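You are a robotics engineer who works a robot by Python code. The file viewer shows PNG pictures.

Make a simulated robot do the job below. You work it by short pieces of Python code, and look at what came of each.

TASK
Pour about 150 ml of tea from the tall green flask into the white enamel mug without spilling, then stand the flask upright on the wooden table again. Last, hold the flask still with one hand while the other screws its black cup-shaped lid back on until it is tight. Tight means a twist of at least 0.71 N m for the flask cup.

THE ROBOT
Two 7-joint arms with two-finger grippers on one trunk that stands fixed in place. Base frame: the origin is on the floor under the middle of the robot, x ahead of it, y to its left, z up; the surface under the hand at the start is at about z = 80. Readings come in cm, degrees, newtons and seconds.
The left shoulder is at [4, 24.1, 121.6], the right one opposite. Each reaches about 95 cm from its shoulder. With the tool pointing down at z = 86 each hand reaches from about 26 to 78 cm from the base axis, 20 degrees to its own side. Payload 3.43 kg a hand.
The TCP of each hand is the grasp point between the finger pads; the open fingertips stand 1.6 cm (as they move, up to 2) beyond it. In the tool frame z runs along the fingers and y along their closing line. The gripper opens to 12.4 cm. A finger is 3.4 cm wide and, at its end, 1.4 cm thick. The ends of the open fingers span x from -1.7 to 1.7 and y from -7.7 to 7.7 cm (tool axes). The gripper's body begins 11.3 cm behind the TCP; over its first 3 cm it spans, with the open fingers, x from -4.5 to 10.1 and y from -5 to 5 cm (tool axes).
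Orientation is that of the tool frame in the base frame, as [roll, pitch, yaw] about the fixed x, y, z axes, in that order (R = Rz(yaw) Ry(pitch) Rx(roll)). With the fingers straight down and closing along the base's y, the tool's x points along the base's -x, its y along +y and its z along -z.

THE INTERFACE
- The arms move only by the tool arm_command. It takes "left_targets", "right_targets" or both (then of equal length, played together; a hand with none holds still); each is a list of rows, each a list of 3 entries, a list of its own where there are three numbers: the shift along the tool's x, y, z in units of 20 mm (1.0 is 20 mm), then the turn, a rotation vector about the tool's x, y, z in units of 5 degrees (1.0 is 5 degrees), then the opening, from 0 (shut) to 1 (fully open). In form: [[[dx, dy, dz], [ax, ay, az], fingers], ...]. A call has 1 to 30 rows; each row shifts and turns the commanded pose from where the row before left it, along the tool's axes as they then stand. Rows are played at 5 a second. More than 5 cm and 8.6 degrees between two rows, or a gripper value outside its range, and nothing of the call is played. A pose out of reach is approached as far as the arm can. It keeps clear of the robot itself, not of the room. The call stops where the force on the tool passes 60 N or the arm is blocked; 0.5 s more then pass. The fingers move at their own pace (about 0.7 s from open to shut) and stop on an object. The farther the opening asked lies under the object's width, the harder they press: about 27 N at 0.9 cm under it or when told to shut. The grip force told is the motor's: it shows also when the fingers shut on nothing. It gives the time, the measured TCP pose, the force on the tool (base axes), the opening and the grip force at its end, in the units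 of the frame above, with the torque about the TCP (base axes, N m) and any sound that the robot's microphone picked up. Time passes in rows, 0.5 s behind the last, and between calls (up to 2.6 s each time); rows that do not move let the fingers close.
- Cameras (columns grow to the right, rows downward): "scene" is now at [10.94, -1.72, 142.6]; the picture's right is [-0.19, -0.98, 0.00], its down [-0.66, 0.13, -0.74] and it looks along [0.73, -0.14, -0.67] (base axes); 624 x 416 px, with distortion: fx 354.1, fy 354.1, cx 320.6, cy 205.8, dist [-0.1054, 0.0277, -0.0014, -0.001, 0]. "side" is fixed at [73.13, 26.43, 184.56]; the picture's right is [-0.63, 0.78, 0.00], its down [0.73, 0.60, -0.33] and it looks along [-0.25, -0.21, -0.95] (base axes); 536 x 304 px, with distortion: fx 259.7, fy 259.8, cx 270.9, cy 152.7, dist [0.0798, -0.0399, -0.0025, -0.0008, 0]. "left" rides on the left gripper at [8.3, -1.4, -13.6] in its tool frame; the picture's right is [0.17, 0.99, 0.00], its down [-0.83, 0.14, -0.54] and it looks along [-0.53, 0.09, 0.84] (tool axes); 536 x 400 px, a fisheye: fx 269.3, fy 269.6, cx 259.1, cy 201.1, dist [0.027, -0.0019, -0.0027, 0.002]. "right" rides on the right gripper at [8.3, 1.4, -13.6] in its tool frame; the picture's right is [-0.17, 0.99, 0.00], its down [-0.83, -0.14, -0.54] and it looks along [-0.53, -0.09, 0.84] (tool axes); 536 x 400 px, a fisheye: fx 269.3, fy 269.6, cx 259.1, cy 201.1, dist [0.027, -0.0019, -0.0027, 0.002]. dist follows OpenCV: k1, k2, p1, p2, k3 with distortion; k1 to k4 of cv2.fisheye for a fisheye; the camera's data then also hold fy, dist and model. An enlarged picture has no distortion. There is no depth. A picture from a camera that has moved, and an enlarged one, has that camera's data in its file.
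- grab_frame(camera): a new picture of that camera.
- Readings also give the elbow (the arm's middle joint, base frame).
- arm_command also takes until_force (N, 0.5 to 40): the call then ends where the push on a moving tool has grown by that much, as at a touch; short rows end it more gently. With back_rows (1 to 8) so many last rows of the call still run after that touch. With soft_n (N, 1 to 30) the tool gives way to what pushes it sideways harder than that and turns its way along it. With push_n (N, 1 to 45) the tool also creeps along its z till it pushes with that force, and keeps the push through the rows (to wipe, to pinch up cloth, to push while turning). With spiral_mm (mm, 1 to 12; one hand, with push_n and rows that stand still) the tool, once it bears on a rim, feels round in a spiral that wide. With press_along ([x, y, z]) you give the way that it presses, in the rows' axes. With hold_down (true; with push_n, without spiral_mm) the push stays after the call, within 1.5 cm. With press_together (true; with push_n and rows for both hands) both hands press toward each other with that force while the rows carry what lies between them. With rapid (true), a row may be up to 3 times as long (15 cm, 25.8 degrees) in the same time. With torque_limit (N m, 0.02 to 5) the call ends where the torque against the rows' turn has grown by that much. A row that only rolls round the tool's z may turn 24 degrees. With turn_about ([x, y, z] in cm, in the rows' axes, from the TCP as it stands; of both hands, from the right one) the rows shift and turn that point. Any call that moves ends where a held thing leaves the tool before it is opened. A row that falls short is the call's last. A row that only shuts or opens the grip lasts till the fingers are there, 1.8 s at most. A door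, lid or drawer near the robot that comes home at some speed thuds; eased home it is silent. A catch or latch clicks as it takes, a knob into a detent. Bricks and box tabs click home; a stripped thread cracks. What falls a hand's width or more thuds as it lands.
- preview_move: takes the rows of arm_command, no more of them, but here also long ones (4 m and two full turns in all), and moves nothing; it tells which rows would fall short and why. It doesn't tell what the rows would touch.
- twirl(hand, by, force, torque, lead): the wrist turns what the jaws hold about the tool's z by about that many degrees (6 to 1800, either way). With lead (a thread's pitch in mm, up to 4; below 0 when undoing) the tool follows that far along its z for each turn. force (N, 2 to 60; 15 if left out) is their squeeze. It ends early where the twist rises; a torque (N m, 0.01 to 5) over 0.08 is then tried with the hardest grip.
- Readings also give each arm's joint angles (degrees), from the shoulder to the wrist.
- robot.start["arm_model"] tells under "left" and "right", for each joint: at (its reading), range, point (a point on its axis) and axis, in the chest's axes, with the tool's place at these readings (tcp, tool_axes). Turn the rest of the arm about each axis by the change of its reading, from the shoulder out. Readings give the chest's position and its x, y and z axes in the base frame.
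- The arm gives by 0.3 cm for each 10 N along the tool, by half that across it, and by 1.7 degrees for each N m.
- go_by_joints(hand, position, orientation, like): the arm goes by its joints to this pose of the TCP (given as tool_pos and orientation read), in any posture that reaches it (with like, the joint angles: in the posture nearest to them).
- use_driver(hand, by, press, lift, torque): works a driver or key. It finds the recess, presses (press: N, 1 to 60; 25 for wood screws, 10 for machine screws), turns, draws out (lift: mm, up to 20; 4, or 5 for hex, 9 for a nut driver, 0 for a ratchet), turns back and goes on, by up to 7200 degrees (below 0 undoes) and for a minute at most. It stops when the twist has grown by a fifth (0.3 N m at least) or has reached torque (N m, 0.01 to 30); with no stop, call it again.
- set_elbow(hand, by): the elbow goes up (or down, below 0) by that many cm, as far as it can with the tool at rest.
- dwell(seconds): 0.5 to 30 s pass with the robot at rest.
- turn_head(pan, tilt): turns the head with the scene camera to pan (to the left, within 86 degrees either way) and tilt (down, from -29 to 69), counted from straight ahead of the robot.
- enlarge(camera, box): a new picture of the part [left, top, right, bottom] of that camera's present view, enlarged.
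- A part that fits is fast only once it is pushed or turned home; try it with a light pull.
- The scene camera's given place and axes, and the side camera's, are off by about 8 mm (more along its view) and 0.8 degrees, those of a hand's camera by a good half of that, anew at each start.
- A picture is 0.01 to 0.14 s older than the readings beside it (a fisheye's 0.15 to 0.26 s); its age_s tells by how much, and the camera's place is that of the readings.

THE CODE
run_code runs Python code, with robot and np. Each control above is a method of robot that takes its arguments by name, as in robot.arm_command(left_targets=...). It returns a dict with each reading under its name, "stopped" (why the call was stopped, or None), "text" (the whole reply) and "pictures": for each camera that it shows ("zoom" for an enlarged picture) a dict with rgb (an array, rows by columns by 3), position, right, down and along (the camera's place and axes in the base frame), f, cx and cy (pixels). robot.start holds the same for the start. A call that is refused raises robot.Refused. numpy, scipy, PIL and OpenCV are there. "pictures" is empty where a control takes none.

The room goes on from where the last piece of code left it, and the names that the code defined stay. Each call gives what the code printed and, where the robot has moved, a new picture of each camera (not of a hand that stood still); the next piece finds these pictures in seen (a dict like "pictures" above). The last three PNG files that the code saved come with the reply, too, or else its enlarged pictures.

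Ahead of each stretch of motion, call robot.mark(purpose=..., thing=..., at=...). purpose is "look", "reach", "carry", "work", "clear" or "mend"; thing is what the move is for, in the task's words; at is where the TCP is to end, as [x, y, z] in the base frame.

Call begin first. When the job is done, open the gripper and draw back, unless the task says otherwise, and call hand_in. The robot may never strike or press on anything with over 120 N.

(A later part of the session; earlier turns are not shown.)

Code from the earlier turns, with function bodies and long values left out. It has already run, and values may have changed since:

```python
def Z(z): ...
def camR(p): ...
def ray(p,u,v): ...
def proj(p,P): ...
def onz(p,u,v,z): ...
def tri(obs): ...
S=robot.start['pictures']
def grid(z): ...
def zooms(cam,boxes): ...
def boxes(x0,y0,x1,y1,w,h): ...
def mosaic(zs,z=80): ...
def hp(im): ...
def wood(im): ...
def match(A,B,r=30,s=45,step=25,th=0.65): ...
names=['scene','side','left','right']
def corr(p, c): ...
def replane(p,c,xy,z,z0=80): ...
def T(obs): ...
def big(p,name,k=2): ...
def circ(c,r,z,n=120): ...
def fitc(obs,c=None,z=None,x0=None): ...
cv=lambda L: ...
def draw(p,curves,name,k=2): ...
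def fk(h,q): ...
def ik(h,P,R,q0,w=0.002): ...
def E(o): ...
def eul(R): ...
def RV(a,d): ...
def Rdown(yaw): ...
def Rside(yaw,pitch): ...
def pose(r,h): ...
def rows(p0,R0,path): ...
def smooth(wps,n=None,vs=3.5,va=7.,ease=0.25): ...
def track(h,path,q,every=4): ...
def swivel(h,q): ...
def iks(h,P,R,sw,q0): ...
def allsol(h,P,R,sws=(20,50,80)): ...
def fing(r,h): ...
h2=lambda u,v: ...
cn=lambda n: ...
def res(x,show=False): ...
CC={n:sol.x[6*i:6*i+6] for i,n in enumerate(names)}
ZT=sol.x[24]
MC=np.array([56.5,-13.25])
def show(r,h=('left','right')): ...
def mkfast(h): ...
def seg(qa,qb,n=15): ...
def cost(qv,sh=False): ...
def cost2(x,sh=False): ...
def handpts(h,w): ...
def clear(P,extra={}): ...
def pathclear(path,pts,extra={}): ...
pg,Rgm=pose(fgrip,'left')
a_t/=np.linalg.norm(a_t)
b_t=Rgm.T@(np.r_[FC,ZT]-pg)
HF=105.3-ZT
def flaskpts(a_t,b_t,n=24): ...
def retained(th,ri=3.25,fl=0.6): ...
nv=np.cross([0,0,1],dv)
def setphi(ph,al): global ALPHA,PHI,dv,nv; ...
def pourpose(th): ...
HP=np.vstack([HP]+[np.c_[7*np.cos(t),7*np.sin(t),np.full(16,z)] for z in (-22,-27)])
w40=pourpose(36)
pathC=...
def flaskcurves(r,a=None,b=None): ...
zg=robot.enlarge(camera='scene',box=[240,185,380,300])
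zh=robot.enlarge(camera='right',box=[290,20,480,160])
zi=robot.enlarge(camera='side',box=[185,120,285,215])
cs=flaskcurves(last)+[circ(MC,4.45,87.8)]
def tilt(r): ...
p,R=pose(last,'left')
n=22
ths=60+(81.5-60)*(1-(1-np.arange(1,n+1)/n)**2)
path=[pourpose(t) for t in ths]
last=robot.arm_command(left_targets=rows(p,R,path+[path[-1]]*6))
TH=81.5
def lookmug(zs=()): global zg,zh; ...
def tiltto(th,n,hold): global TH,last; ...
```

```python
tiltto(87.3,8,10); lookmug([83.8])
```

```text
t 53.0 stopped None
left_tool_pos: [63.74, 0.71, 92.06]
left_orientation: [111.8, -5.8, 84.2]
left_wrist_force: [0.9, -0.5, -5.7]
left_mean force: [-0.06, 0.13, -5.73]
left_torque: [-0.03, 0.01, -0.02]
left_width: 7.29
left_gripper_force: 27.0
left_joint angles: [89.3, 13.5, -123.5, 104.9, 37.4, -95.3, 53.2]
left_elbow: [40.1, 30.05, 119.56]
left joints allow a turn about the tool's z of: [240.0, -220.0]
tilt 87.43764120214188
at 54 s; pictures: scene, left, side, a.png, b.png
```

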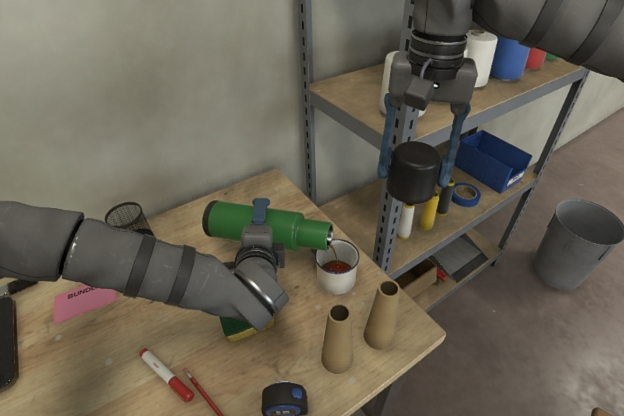

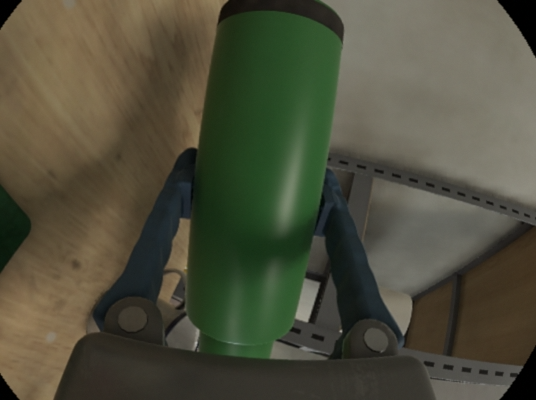

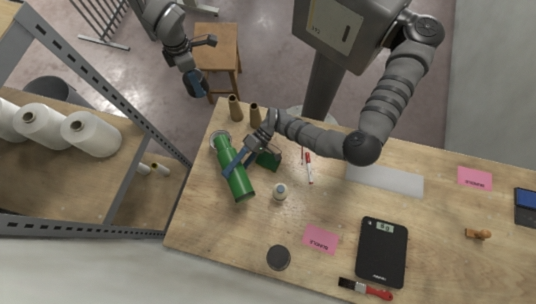

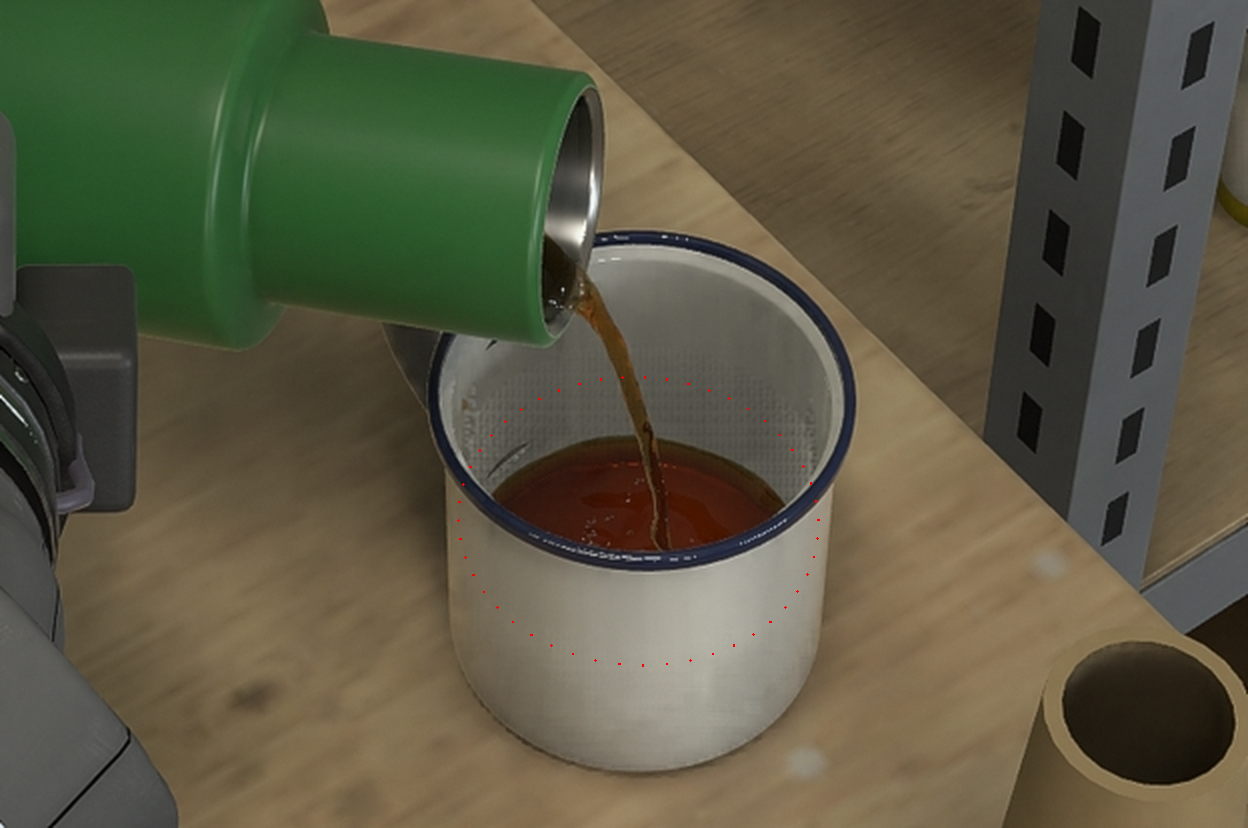

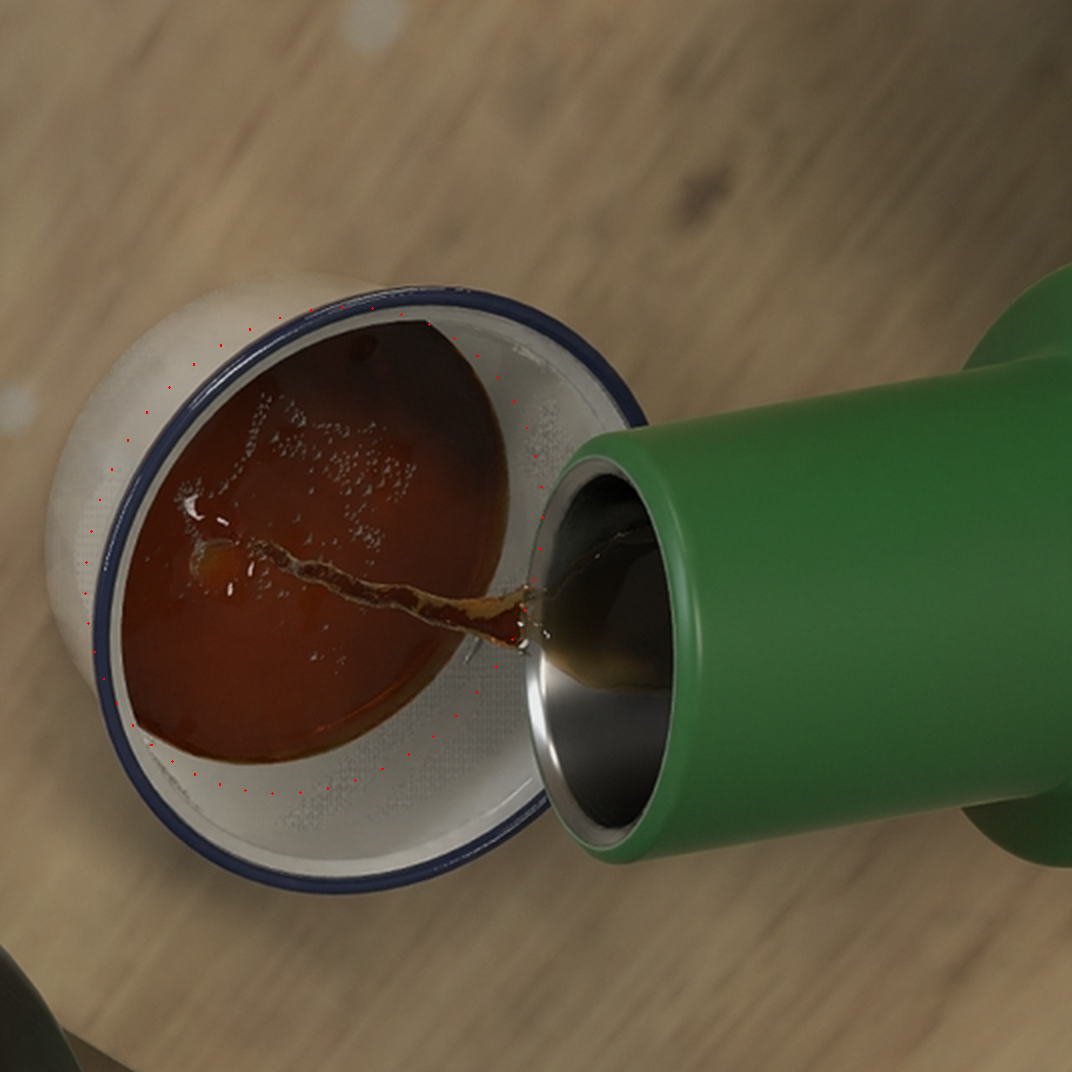

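```python
from scipy.ndimage import map_coordinates
def wallz(p,u,v,r=3.85):
    o,d=ray(p,u,v); a=d[:2]@d[:2]; b=2*d[:2]@(o[:2]-MC); c=(o[:2]-MC)@(o[:2]-MC)-r*r
    return (o+d*(-b+np.sqrt(b*b-4*a*c))/(2*a))[2]
ZF=wallz(corr(Z(zg),CC['scene']),*h2(635,474),3.83)
def level(z):
    p=corr(Z(z),CC['scene']); zz=np.arange(86,80,-.02); out=[]
    for az in np.radians(-14+np.linspace(-40,30,15)):
        uv=proj(p,np.c_[np.full(len(zz),MC[0]+3.85*np.cos(az)),np.full(len(zz),MC[1]+3.85*np.sin(az)),zz])
        b=map_coordinates(p['rgb'][...,2].astype(float),[uv[:,1],uv[:,0]],order=1)
        k=np.where(b<0.58*np.median(b[:60]))[0]
        if len(k): out.append(zz[k[0]])
    return (np.median(out)-ZF)*np.pi*3.85**2
v0=level(zg); print(ZF,v0); assert 45<v0<70
log=[]; still=[[[0,0,0],[0,0,0],0.0]]
v=level(robot.enlarge(camera='scene',box=[290,215,380,300])); print('now',v)
for it in range(30):
    if v<125 and TH<89.6:
        p,R,_=pourpose(TH); path=[pourpose(TH+.2),pourpose(TH+.4)]; TH+=.4
        last=robot.arm_command(left_targets=rows(p,R,path))
    else: last=robot.dwell(seconds=0.5)
    v=level(robot.enlarge(camera='scene',box=[290,215,380,300])); log.append((last['time_s'],v))
    L=np.array(log[-4:]); fl=np.polyfit(L[:,0],L[:,1],1)[0] if len(L)>1 else 10
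    print(last['time_s'],round(TH,1),round(v,1),round(fl,1),last.get('left_mean force'))
    if v+fl*1.1>=150: break
p,R,_=pourpose(TH); path=[pourpose(t) for t in (TH-1.5,TH-4,TH-7,TH-9.5,78)]; TH=78
last=robot.arm_command(left_targets=rows(p,R,path)); last=robot.dwell(seconds=3); show(last,'left'); lookmug([ZF+3.22]); print(level(zg))
```

```text
80.41140170237627 61.867849920217715
now 85.15097847413044
57.4 87.7 84.2 10 None
58.3 88.1 90.7 7.2 None
59.4 88.5 92.6 4.1 None
60.4 88.9 102.8 5.7 None
61.1 89.3 115.9 8.8 None
62.1 89.7 127.1 13.1 None
63.0 89.7 128.0 9.7 [0.13, 0.35, -4.65]
63.7 89.7 139.2 8.1 [0.44, 0.05, -4.8]
64.6 89.7 142.9 7.0 [-0.08, -0.11, -4.6]
t 69.4 stopped None
left_tool_pos: [63.83, 0.82, 90.17]
left_orientation: [114.7, 3.1, 84.2]
left_wrist_force: [0.7, 0.1, -4.0]
left_mean force: [-0.04, -0.06, -4.7]
left_torque: [-0.06, 0.02, 0.01]
left_width: 7.29
left_gripper_force: 26.4
left_joint angles: [87.6, 15.9, -122.9, 104.4, 33.0, -87.6, 56.8]
left_elbow: [39.71, 31.64, 118.59]
152.2063887093991
at 69 s; pictures: scene, left, side, a.png, b.png
```

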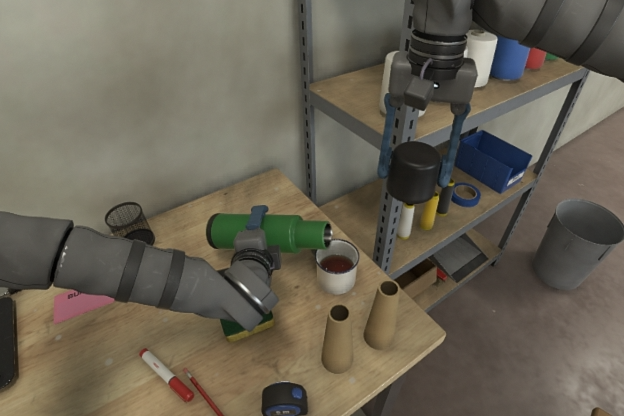

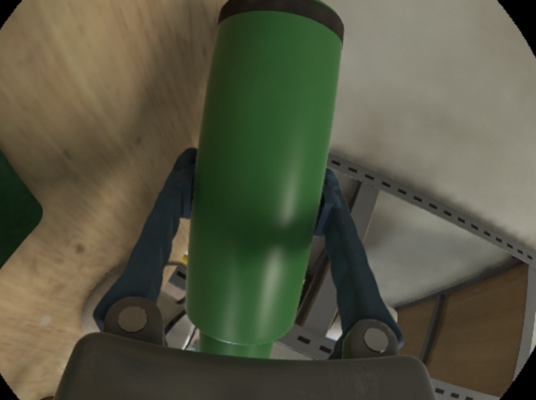

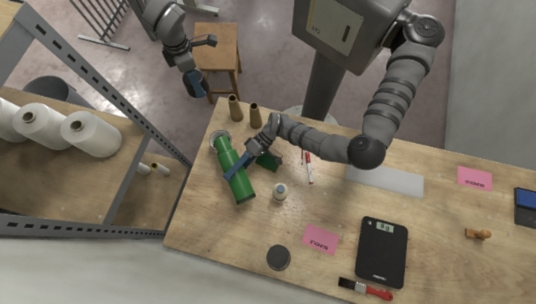

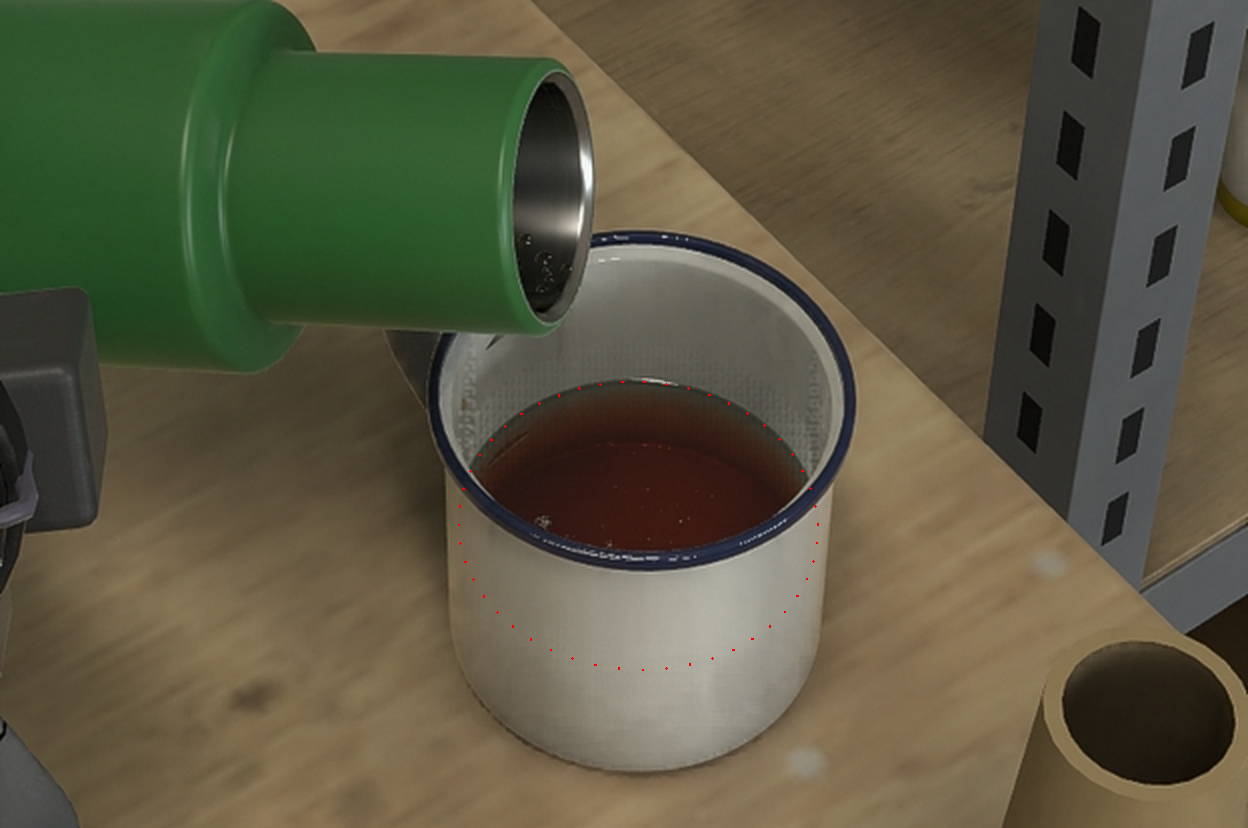

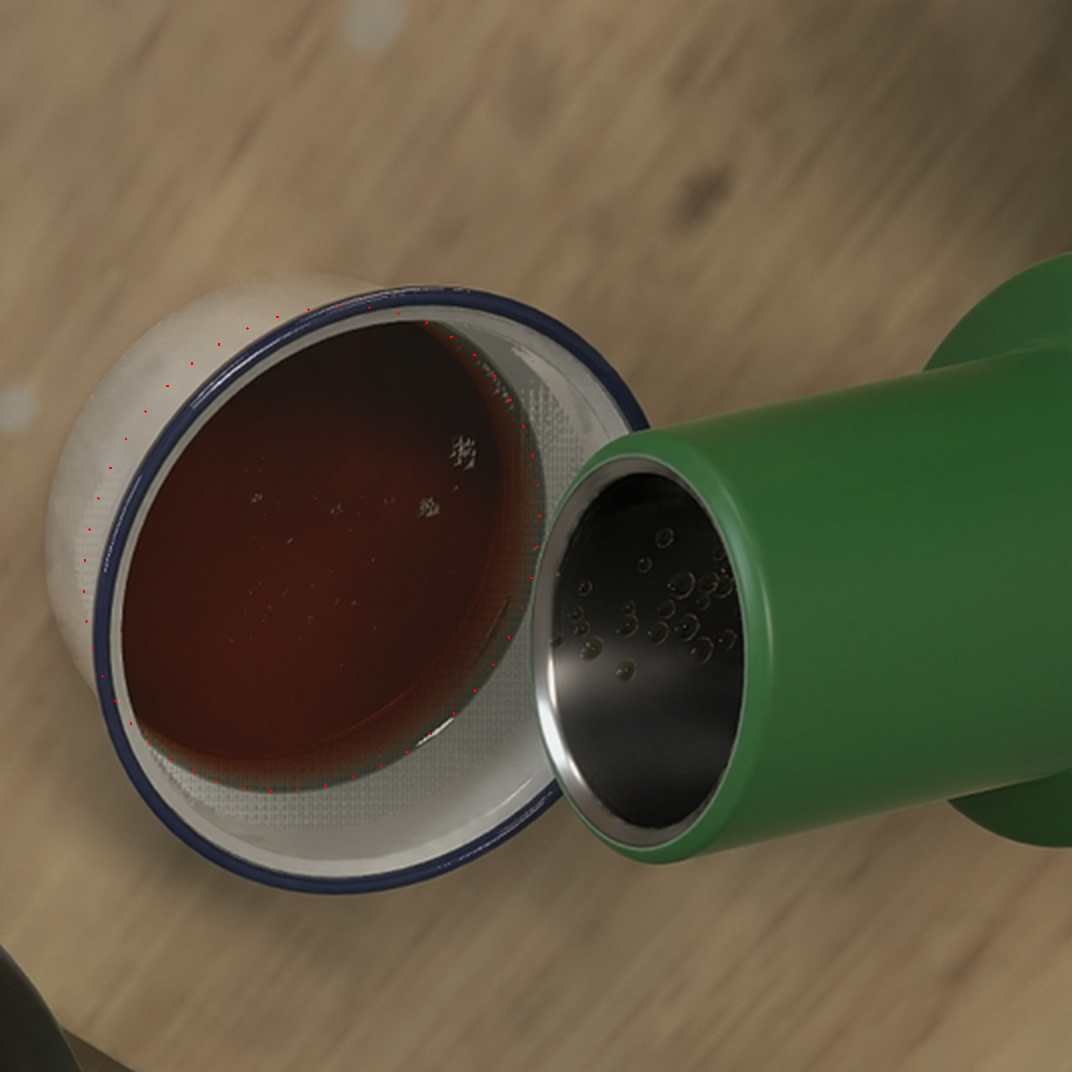

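```python
SC={n:corr(S[n],CC[n]) for n in names}
print('sponge top',tri([(SC['scene'],263,293),(SC['right'],310,170),(SC['left'],167,178.5)]))
FS=np.array([64.5,-0.5]); Rs_=Rside(-30,22); Ps=np.r_[FS,ZT]-Rs_@b_t; print(Ps,Rs_@a_t)
p,R=pose(last,'left')
pathS=smooth([(p,R,0),(np.array([64.3,0.3,94.]),RV(nv,48)@Rside(-42,22),0),(np.r_[Ps[:2],94.2],RV(nv,12)@Rside(-33,22),0),(Ps+[0,0,.5],Rs_,0)],n=22)
track('left',pathS,np.array(last['left_joint angles']),3)
print([round((w[0]+flaskpts(a_t,b_t)@w[1].T)[:,2].min()-ZT,1) for w in pathS])
print(pathclear(pathS,flaskpts(a_t,b_t)),pathclear(pathS,HP),sep='\n')
print(robot.preview_move(left_targets=rows(p,R,pathS))['text'])
```

```text
sponge top (array([53.41,  2.12, 83.68]), [0.06, 0.15, 0.15])
[64.93 -0.75 91.07] [ 0. -0.  1.]
0 [63.84  0.81 90.25] [  88.   16. -123.  104.   33.  -87.   57.] 0.0 el [ 40.  32. 118.] wr [ 42.   4. 101.]
3 [63.93  0.73 91.41] [  88.   18. -121.  106.   31.  -83.   59.] 0.0 el [ 40.  33. 119.] wr [ 42.   5. 102.]
6 [64.14  0.5  93.38] [  88.   23. -117.  108.   28.  -76.   65.] 0.0 el [ 39.  36. 119.] wr [ 43.   6. 104.]
9 [64.38  0.19 94.04] [  86.   27. -113.  108.   25.  -68.   71.] 0.0 el [ 38.  38. 118.] wr [ 44.   8. 105.]
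12 [64.71 -0.35 94.15] [  81.   29. -108.  107.   20.  -62.   80.] 0.0 el [ 37.  39. 116.] wr [ 45.   9. 104.]
15 [64.93 -0.74 94.2 ] [  76.   31. -102.  106.   16.  -57.   89.] 0.0 el [ 36.  40. 113.] wr [ 45.  10. 104.]
18 [64.93 -0.75 92.64] [ 71.  32. -98. 105.  12. -53.  97.] 0.0 el [ 35.  41. 110.] wr [ 45.  10. 102.]
21 [64.93 -0.75 91.57] [ 69.  32. -97. 104.  10. -51.  99.] 0.0 el [ 34.  41. 109.] wr [ 45.  11. 101.]
[np.float64(4.3), np.float64(4.3), np.float64(4.3), np.float64(4.3), np.float64(4.4), np.float64(4.4), np.float64(4.3), np.float64(4.2), np.float64(3.9), np.float64(3.5), np.float64(3.1), np.float64(2.9), np.float64(2.7), np.float64(2.5), np.float64(2.5), np.float64(2.5), np.float64(2.5), np.float64(2.0), np.float64(1.4), np.float64(0.9), np.float64(0.6), np.float64(0.5)]
{'oil': 5.6, 'oilcap': 7.5, 'cone1': 12.9, 'cone2': 12.5, 'mesh': 17.0, 'mug': 2.2, 'handle': 1.8, 'sponge': 7.6, 'tape': 21.8, 'table': 0.5, 'wall': 20.0}
{'oil': 3.9, 'oilcap': 4.4, 'cone1': 5.4, 'cone2': 12.7, 'mesh': 23.8, 'mug': 5.7, 'handle': 3.5, 'sponge': 2.9, 'tape': 8.6, 'table': 4.6, 'wall': 24.5}
every row is in reach
at 69 s; pictures: scene, side
```

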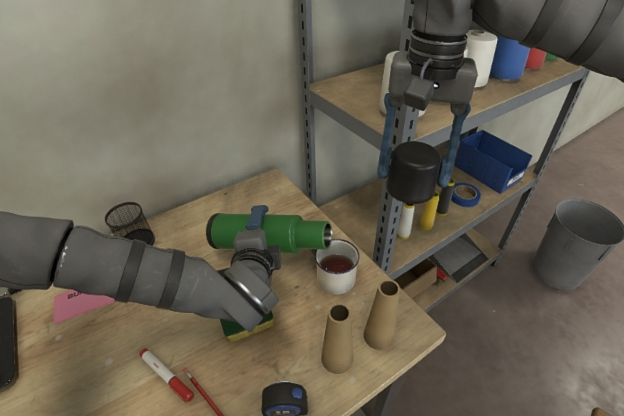

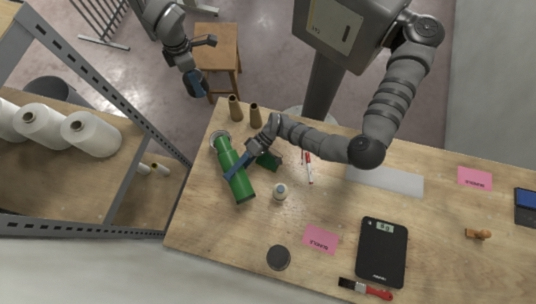

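```python
robot.mark(purpose='carry',thing='tall green flask',at=Ps.tolist())
p,R=pose(last,'left')
last=robot.arm_command(left_targets=rows(p,R,pathS)); show(last,'left')
p,R=pose(last,'left')
path=[(np.r_[p[:2],z],Rs_,0) for z in np.arange(p[2]-.1,Ps[2]-.35,-.1)]
last=robot.arm_command(left_targets=rows(p,R,path),until_force=4); show(last,'left')
last=robot.dwell(seconds=1); show(last,'left'); print(pose(last,'left')[1]@a_t*100)
zj=robot.enlarge(camera='scene',box=[235,135,315,215]); zk=robot.enlarge(camera='right',box=[415,95,515,195]); zl=robot.enlarge(camera='side',box=[185,150,255,200])
cs=flaskcurves(last)
draw(corr(Z(zj),CC['scene']),cs,'a.png');draw(corr(Z(zk),CC['right']),cs,'b.png');draw(corr(Z(zl),CC['side']),cs,'c.png')
```

```text
t 74.3 stopped None
left_tool_pos: [64.88, -0.92, 91.61]
left_orientation: [179.5, 67.8, 149.2]
left_wrist_force: [-0.6, 0.9, -4.0]
left_torque: [0.01, -0.02, -0.01]
left_width: 7.29
left_gripper_force: 26.1
left_joint angles: [68.9, 32.0, -97.0, 103.8, 10.1, -51.4, 98.9]
left_elbow: [34.55, 40.88, 109.33]
left joints allow a turn about the tool's z of: [330.0, -170.0]
t 76.4 stopped stopped in row 8 (left hand): the force on the tool changed by as much as was asked; the commanded pose now lies on the row's line, as far along as the tool got
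left_tool_pos: [65.03, -0.91, 91.05]
left_orientation: [-179.4, 67.9, 150.9]
left_wrist_force: [0.0, 0.0, -2.4]
left_torque: [0.04, -0.01, 0.02]
left_width: 7.29
left_gripper_force: 26.5
left_joint angles: [67.7, 31.8, -96.3, 103.3, 9.2, -51.5, 99.3]
left_elbow: [34.28, 40.73, 108.8]
left joints allow a turn about the tool's z of: [330.0, -170.0]
stopped in row 8 (left hand): the force on the tool changed by as much as was asked; the commanded pose now lies on the row's line, as far along as the tool got
t 77.4 stopped None
left_tool_pos: [65.04, -0.94, 91.09]
left_orientation: [-179.3, 68.0, 151.1]
left_wrist_force: [0.1, 1.4, -3.7]
left_mean force: [-0.43, -0.36, -3.5]
left_torque: [-0.03, -0.08, -0.01]
left_width: 7.29
left_gripper_force: 27.0
left_joint angles: [67.6, 31.9, -96.3, 103.2, 9.0, -51.4, 99.3]
left_elbow: [34.22, 40.76, 108.37]
[  0.22   0.4  100.  ]
at 77 s; pictures: scene, left, side, a.png, b.png, c.png
```

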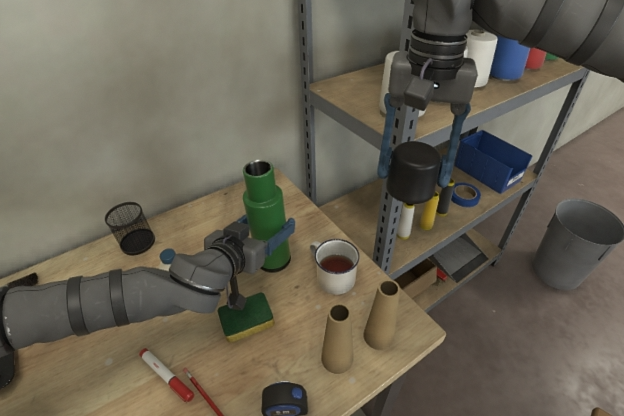

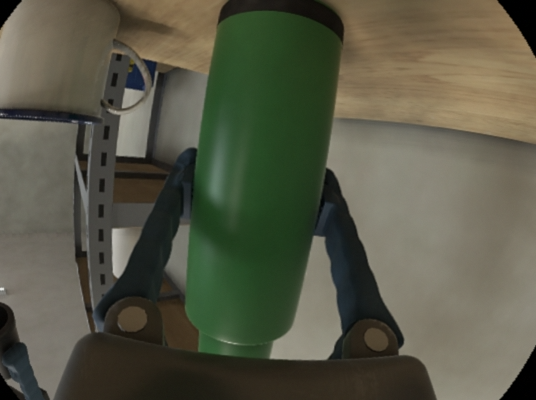

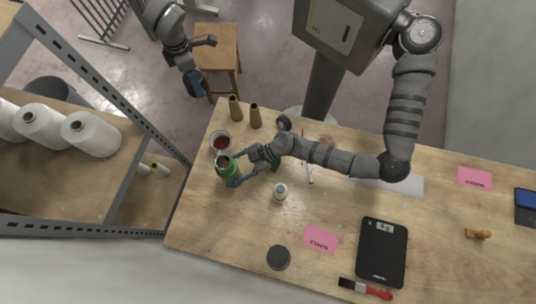

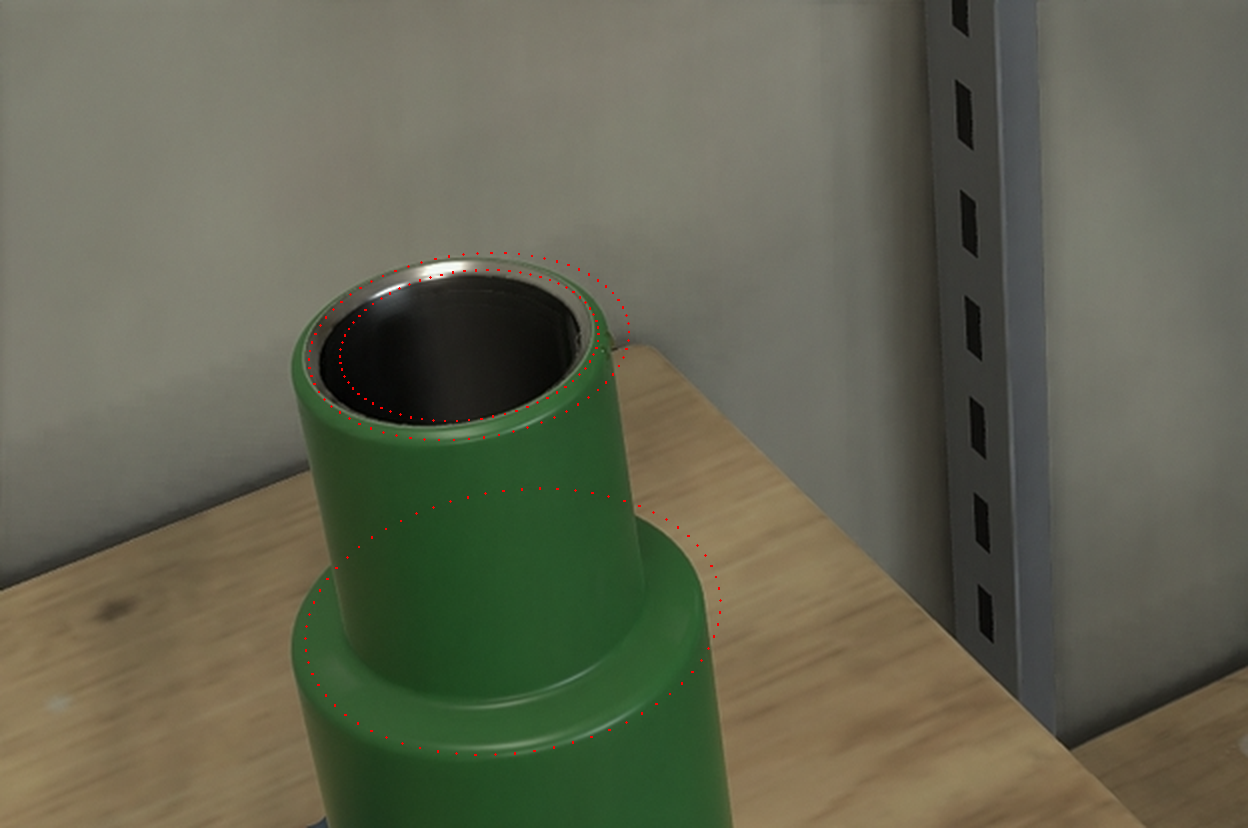

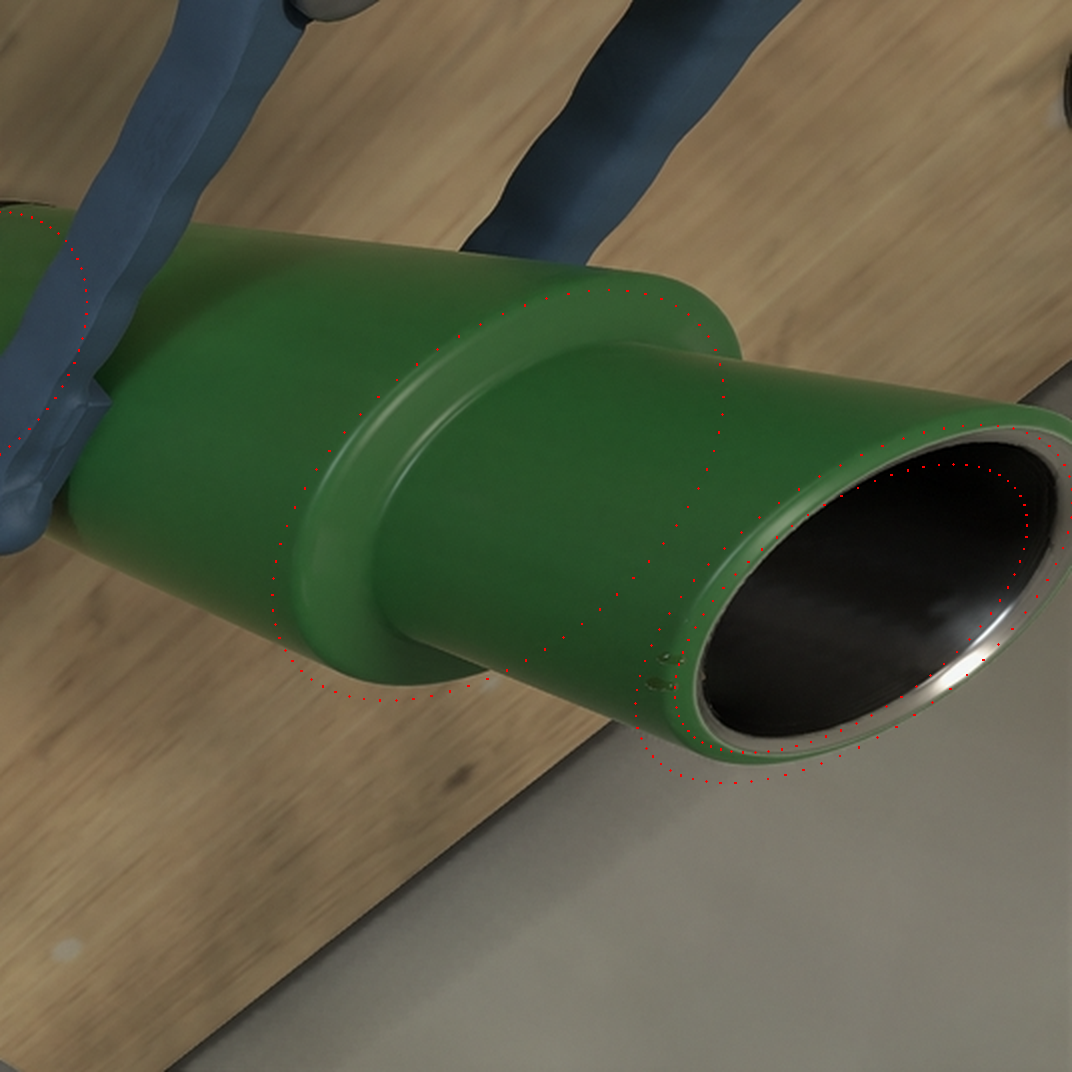

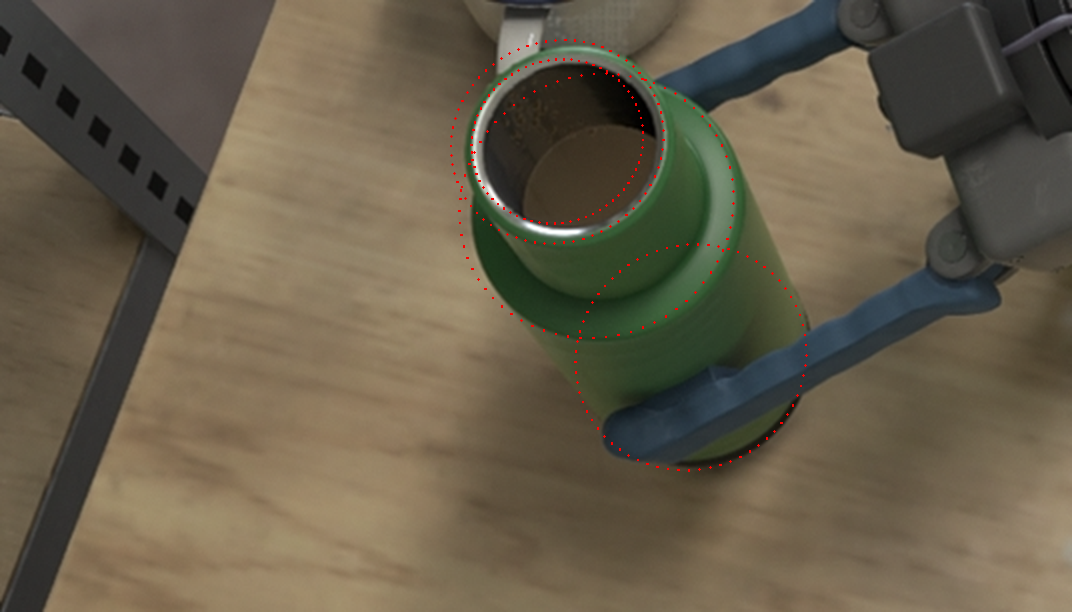

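```python
pj,pk,pl=corr(Z(zj),CC['scene']),corr(Z(zk),CC['right']),corr(Z(zl),CC['side'])
H=lambda L:[h2(*a) for a in L]
print('mouth',fitc([(pj,H([(320,362),(470,276),(580,335),(420,425),(380,298),(520,403)])),(pl,H([(483,150),(578,63),(657,142),(562,229)])),(pk,H([(702,675),(985,442),(1057,505),(770,737)]))],x0=[64,0,2,105]))
print([c.mean(0) for c in flaskcurves(last)])
zm=robot.enlarge(camera='scene',box=[235,215,315,280]); zn=robot.enlarge(camera='left',box=[110,0,410,340]); zo=robot.enlarge(camera='right',box=[155,100,355,290])
draw(corr(Z(zm),CC['scene']),cs,'a.png');draw(corr(Z(zn),CC['left']),cs,'b.png')
def lidcurves(r,off=(0,0)):
    p,R=pose(r,'right'); return [p+circ(off,rr,z,70)@R.T for rr,z in ((3.76,3.85),(3.43,-2.15))]
draw(corr(Z(zo),CC['right2']),lidcurves(last),'c.png')
```

```text
mouth ((array([64.52, -0.3 ]), np.float64(2.205938548837049), np.float64(105.3380041638871)), np.float64(0.10123507829853207))
[array([64.53, -0.71, 80.16]), array([64.57, -0.63, 99.16]), array([ 64.6 ,  -0.62, 105.32]), array([ 64.61,  -0.62, 105.32])]
at 77 s; pictures: a.png, b.png, c.png
```

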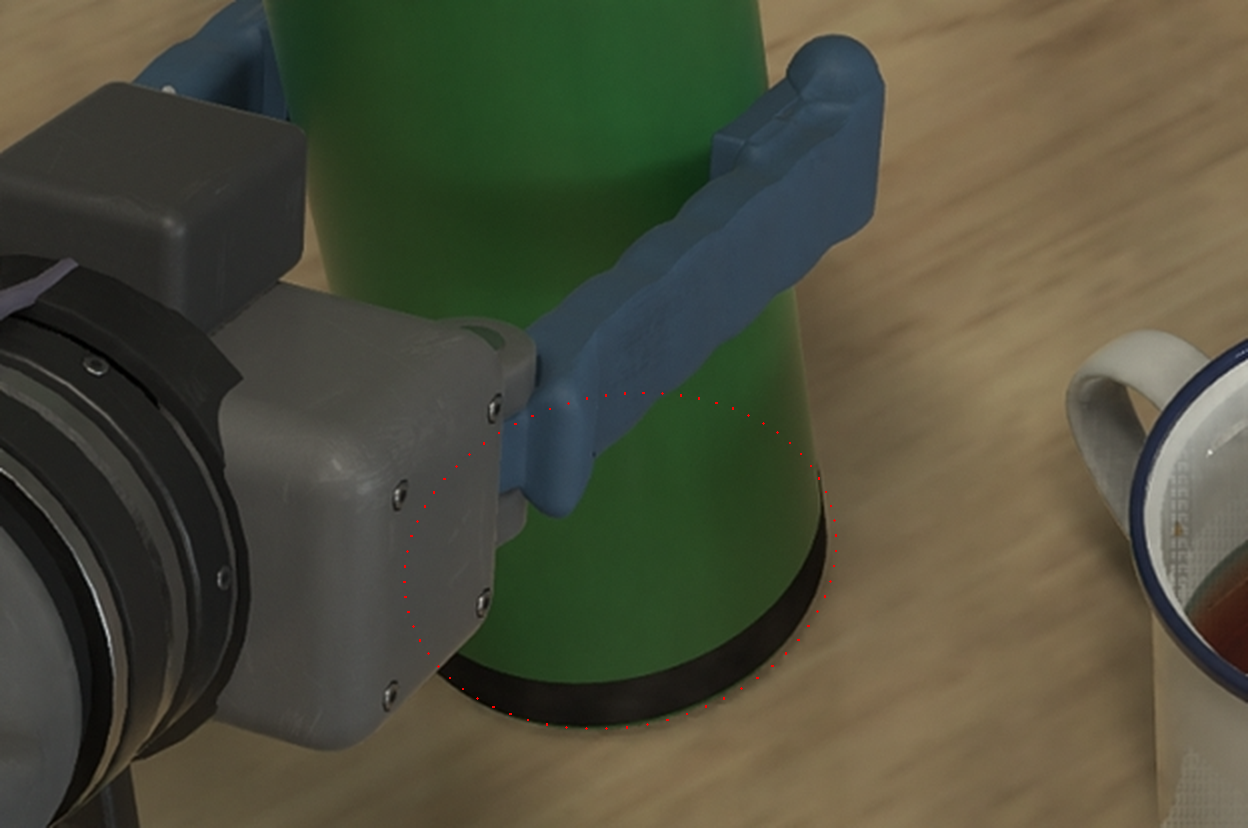

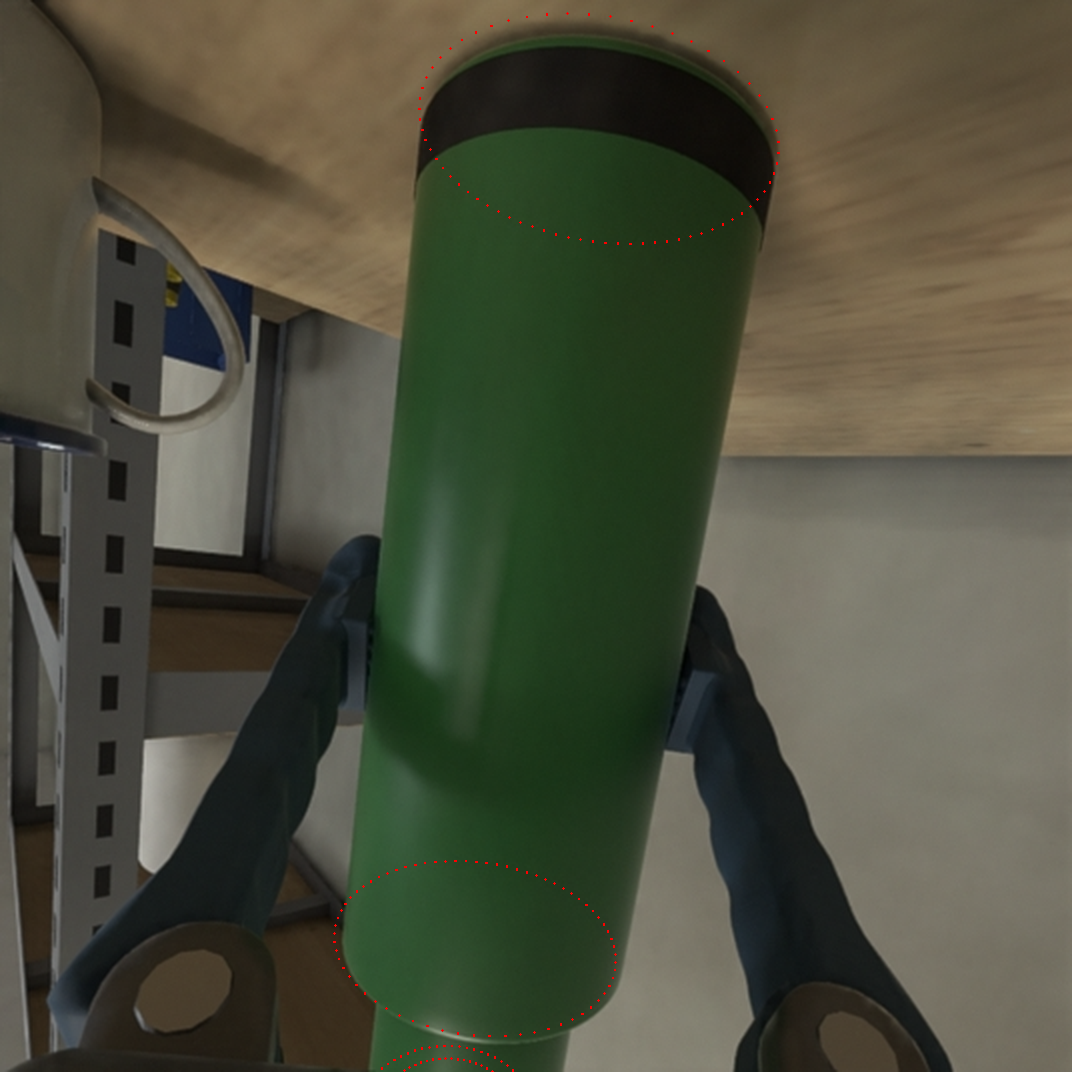

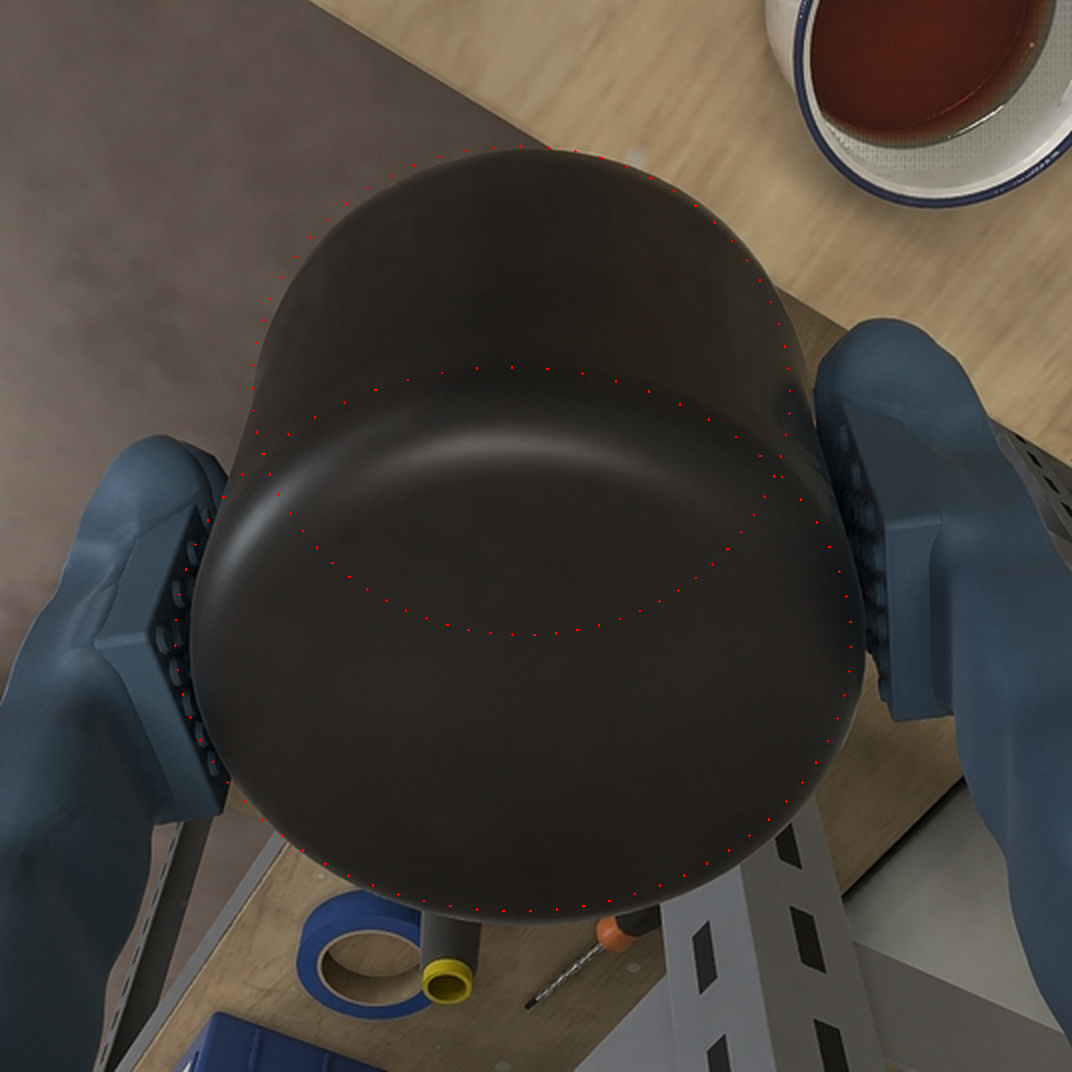

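```python
p,R=pose(last,'left'); B=np.array([64.5,-0.62,ZT])
path=[(B+RV([1,0,0],0.6*s)@(p-B)-[0,0,0.12*s],RV([1,0,0],0.6*s)@R,0) for s in (.33,.67,1,1,1,1,1)]
last=robot.arm_command(left_targets=rows(p,R,path)); show(last,'left'); print(pose(last,'left')[1]@a_t*100)
zj=robot.enlarge(camera='scene',box=[225,145,295,205]); zl=robot.enlarge(camera='side',box=[195,148,255,192])
cs=[circ((64.5,-.6),2.21,105.33),circ((64.5,-.6),3.85,80.4)]
pj,pl=corr(Z(zj),CC['scene']),corr(Z(zl),CC['side'])
draw(pj,cs,'a.png');draw(pl,cs,'c.png')
pr,Rr=pose(last,'right'); Rt=Rdown(-15)
pathT=smooth([(pr,Rr,0),(np.array([64.5,-.6,111.]),Rt,0)],vs=3)
track('right',pathT,np.array(last['right_joint angles']),4)
print(robot.preview_move(right_targets=rows(pr,Rr,pathT+[(np.array([64.5,-.6,103.]),Rdown(-15-a),0) for a in range(0,301,60)]))['text'])
```

```text
t 78.8 stopped None
left_tool_pos: [64.94, -0.96, 91.22]
left_orientation: [179.5, 67.8, 149.9]
left_wrist_force: [0.9, 0.0, -5.6]
left_mean force: [-0.25, 0.1, -4.65]
left_torque: [0.01, -0.02, -0.05]
left_width: 7.29
left_gripper_force: 26.5
left_joint angles: [67.7, 31.6, -96.4, 103.1, 9.4, -51.7, 98.9]
left_elbow: [34.15, 40.58, 108.71]
left joints allow a turn about the tool's z of: [330.0, -170.0]
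[  0.14  -0.46 100.  ]
0 [ 51.34 -22.81 111.8 ] [ 106.   46.  -88.  100. -121.  126. -144.] 0.0 el [ 31. -48. 129.] wr [ 51. -23. 136.]
4 [ 56.3  -14.43 111.5 ] [ 104.   31.  -88.   87. -121.  124. -145.] 0.0 el [ 36. -40. 130.] wr [ 56. -14. 136.]
8 [ 62.27  -4.37 111.14] [ 104.   12.  -90.   62. -121.  122. -154.] 0.0 el [ 40. -28. 130.] wr [ 62.  -4. 136.]
11 [ 64.5  -0.6 111. ] [ 104.    2.  -92.   48. -121.  122. -160.] 0.0 el [ 40. -22. 130.] wr [ 64.  -1. 135.]
every row is in reach
at 79 s; pictures: scene, side, a.png, c.png
```

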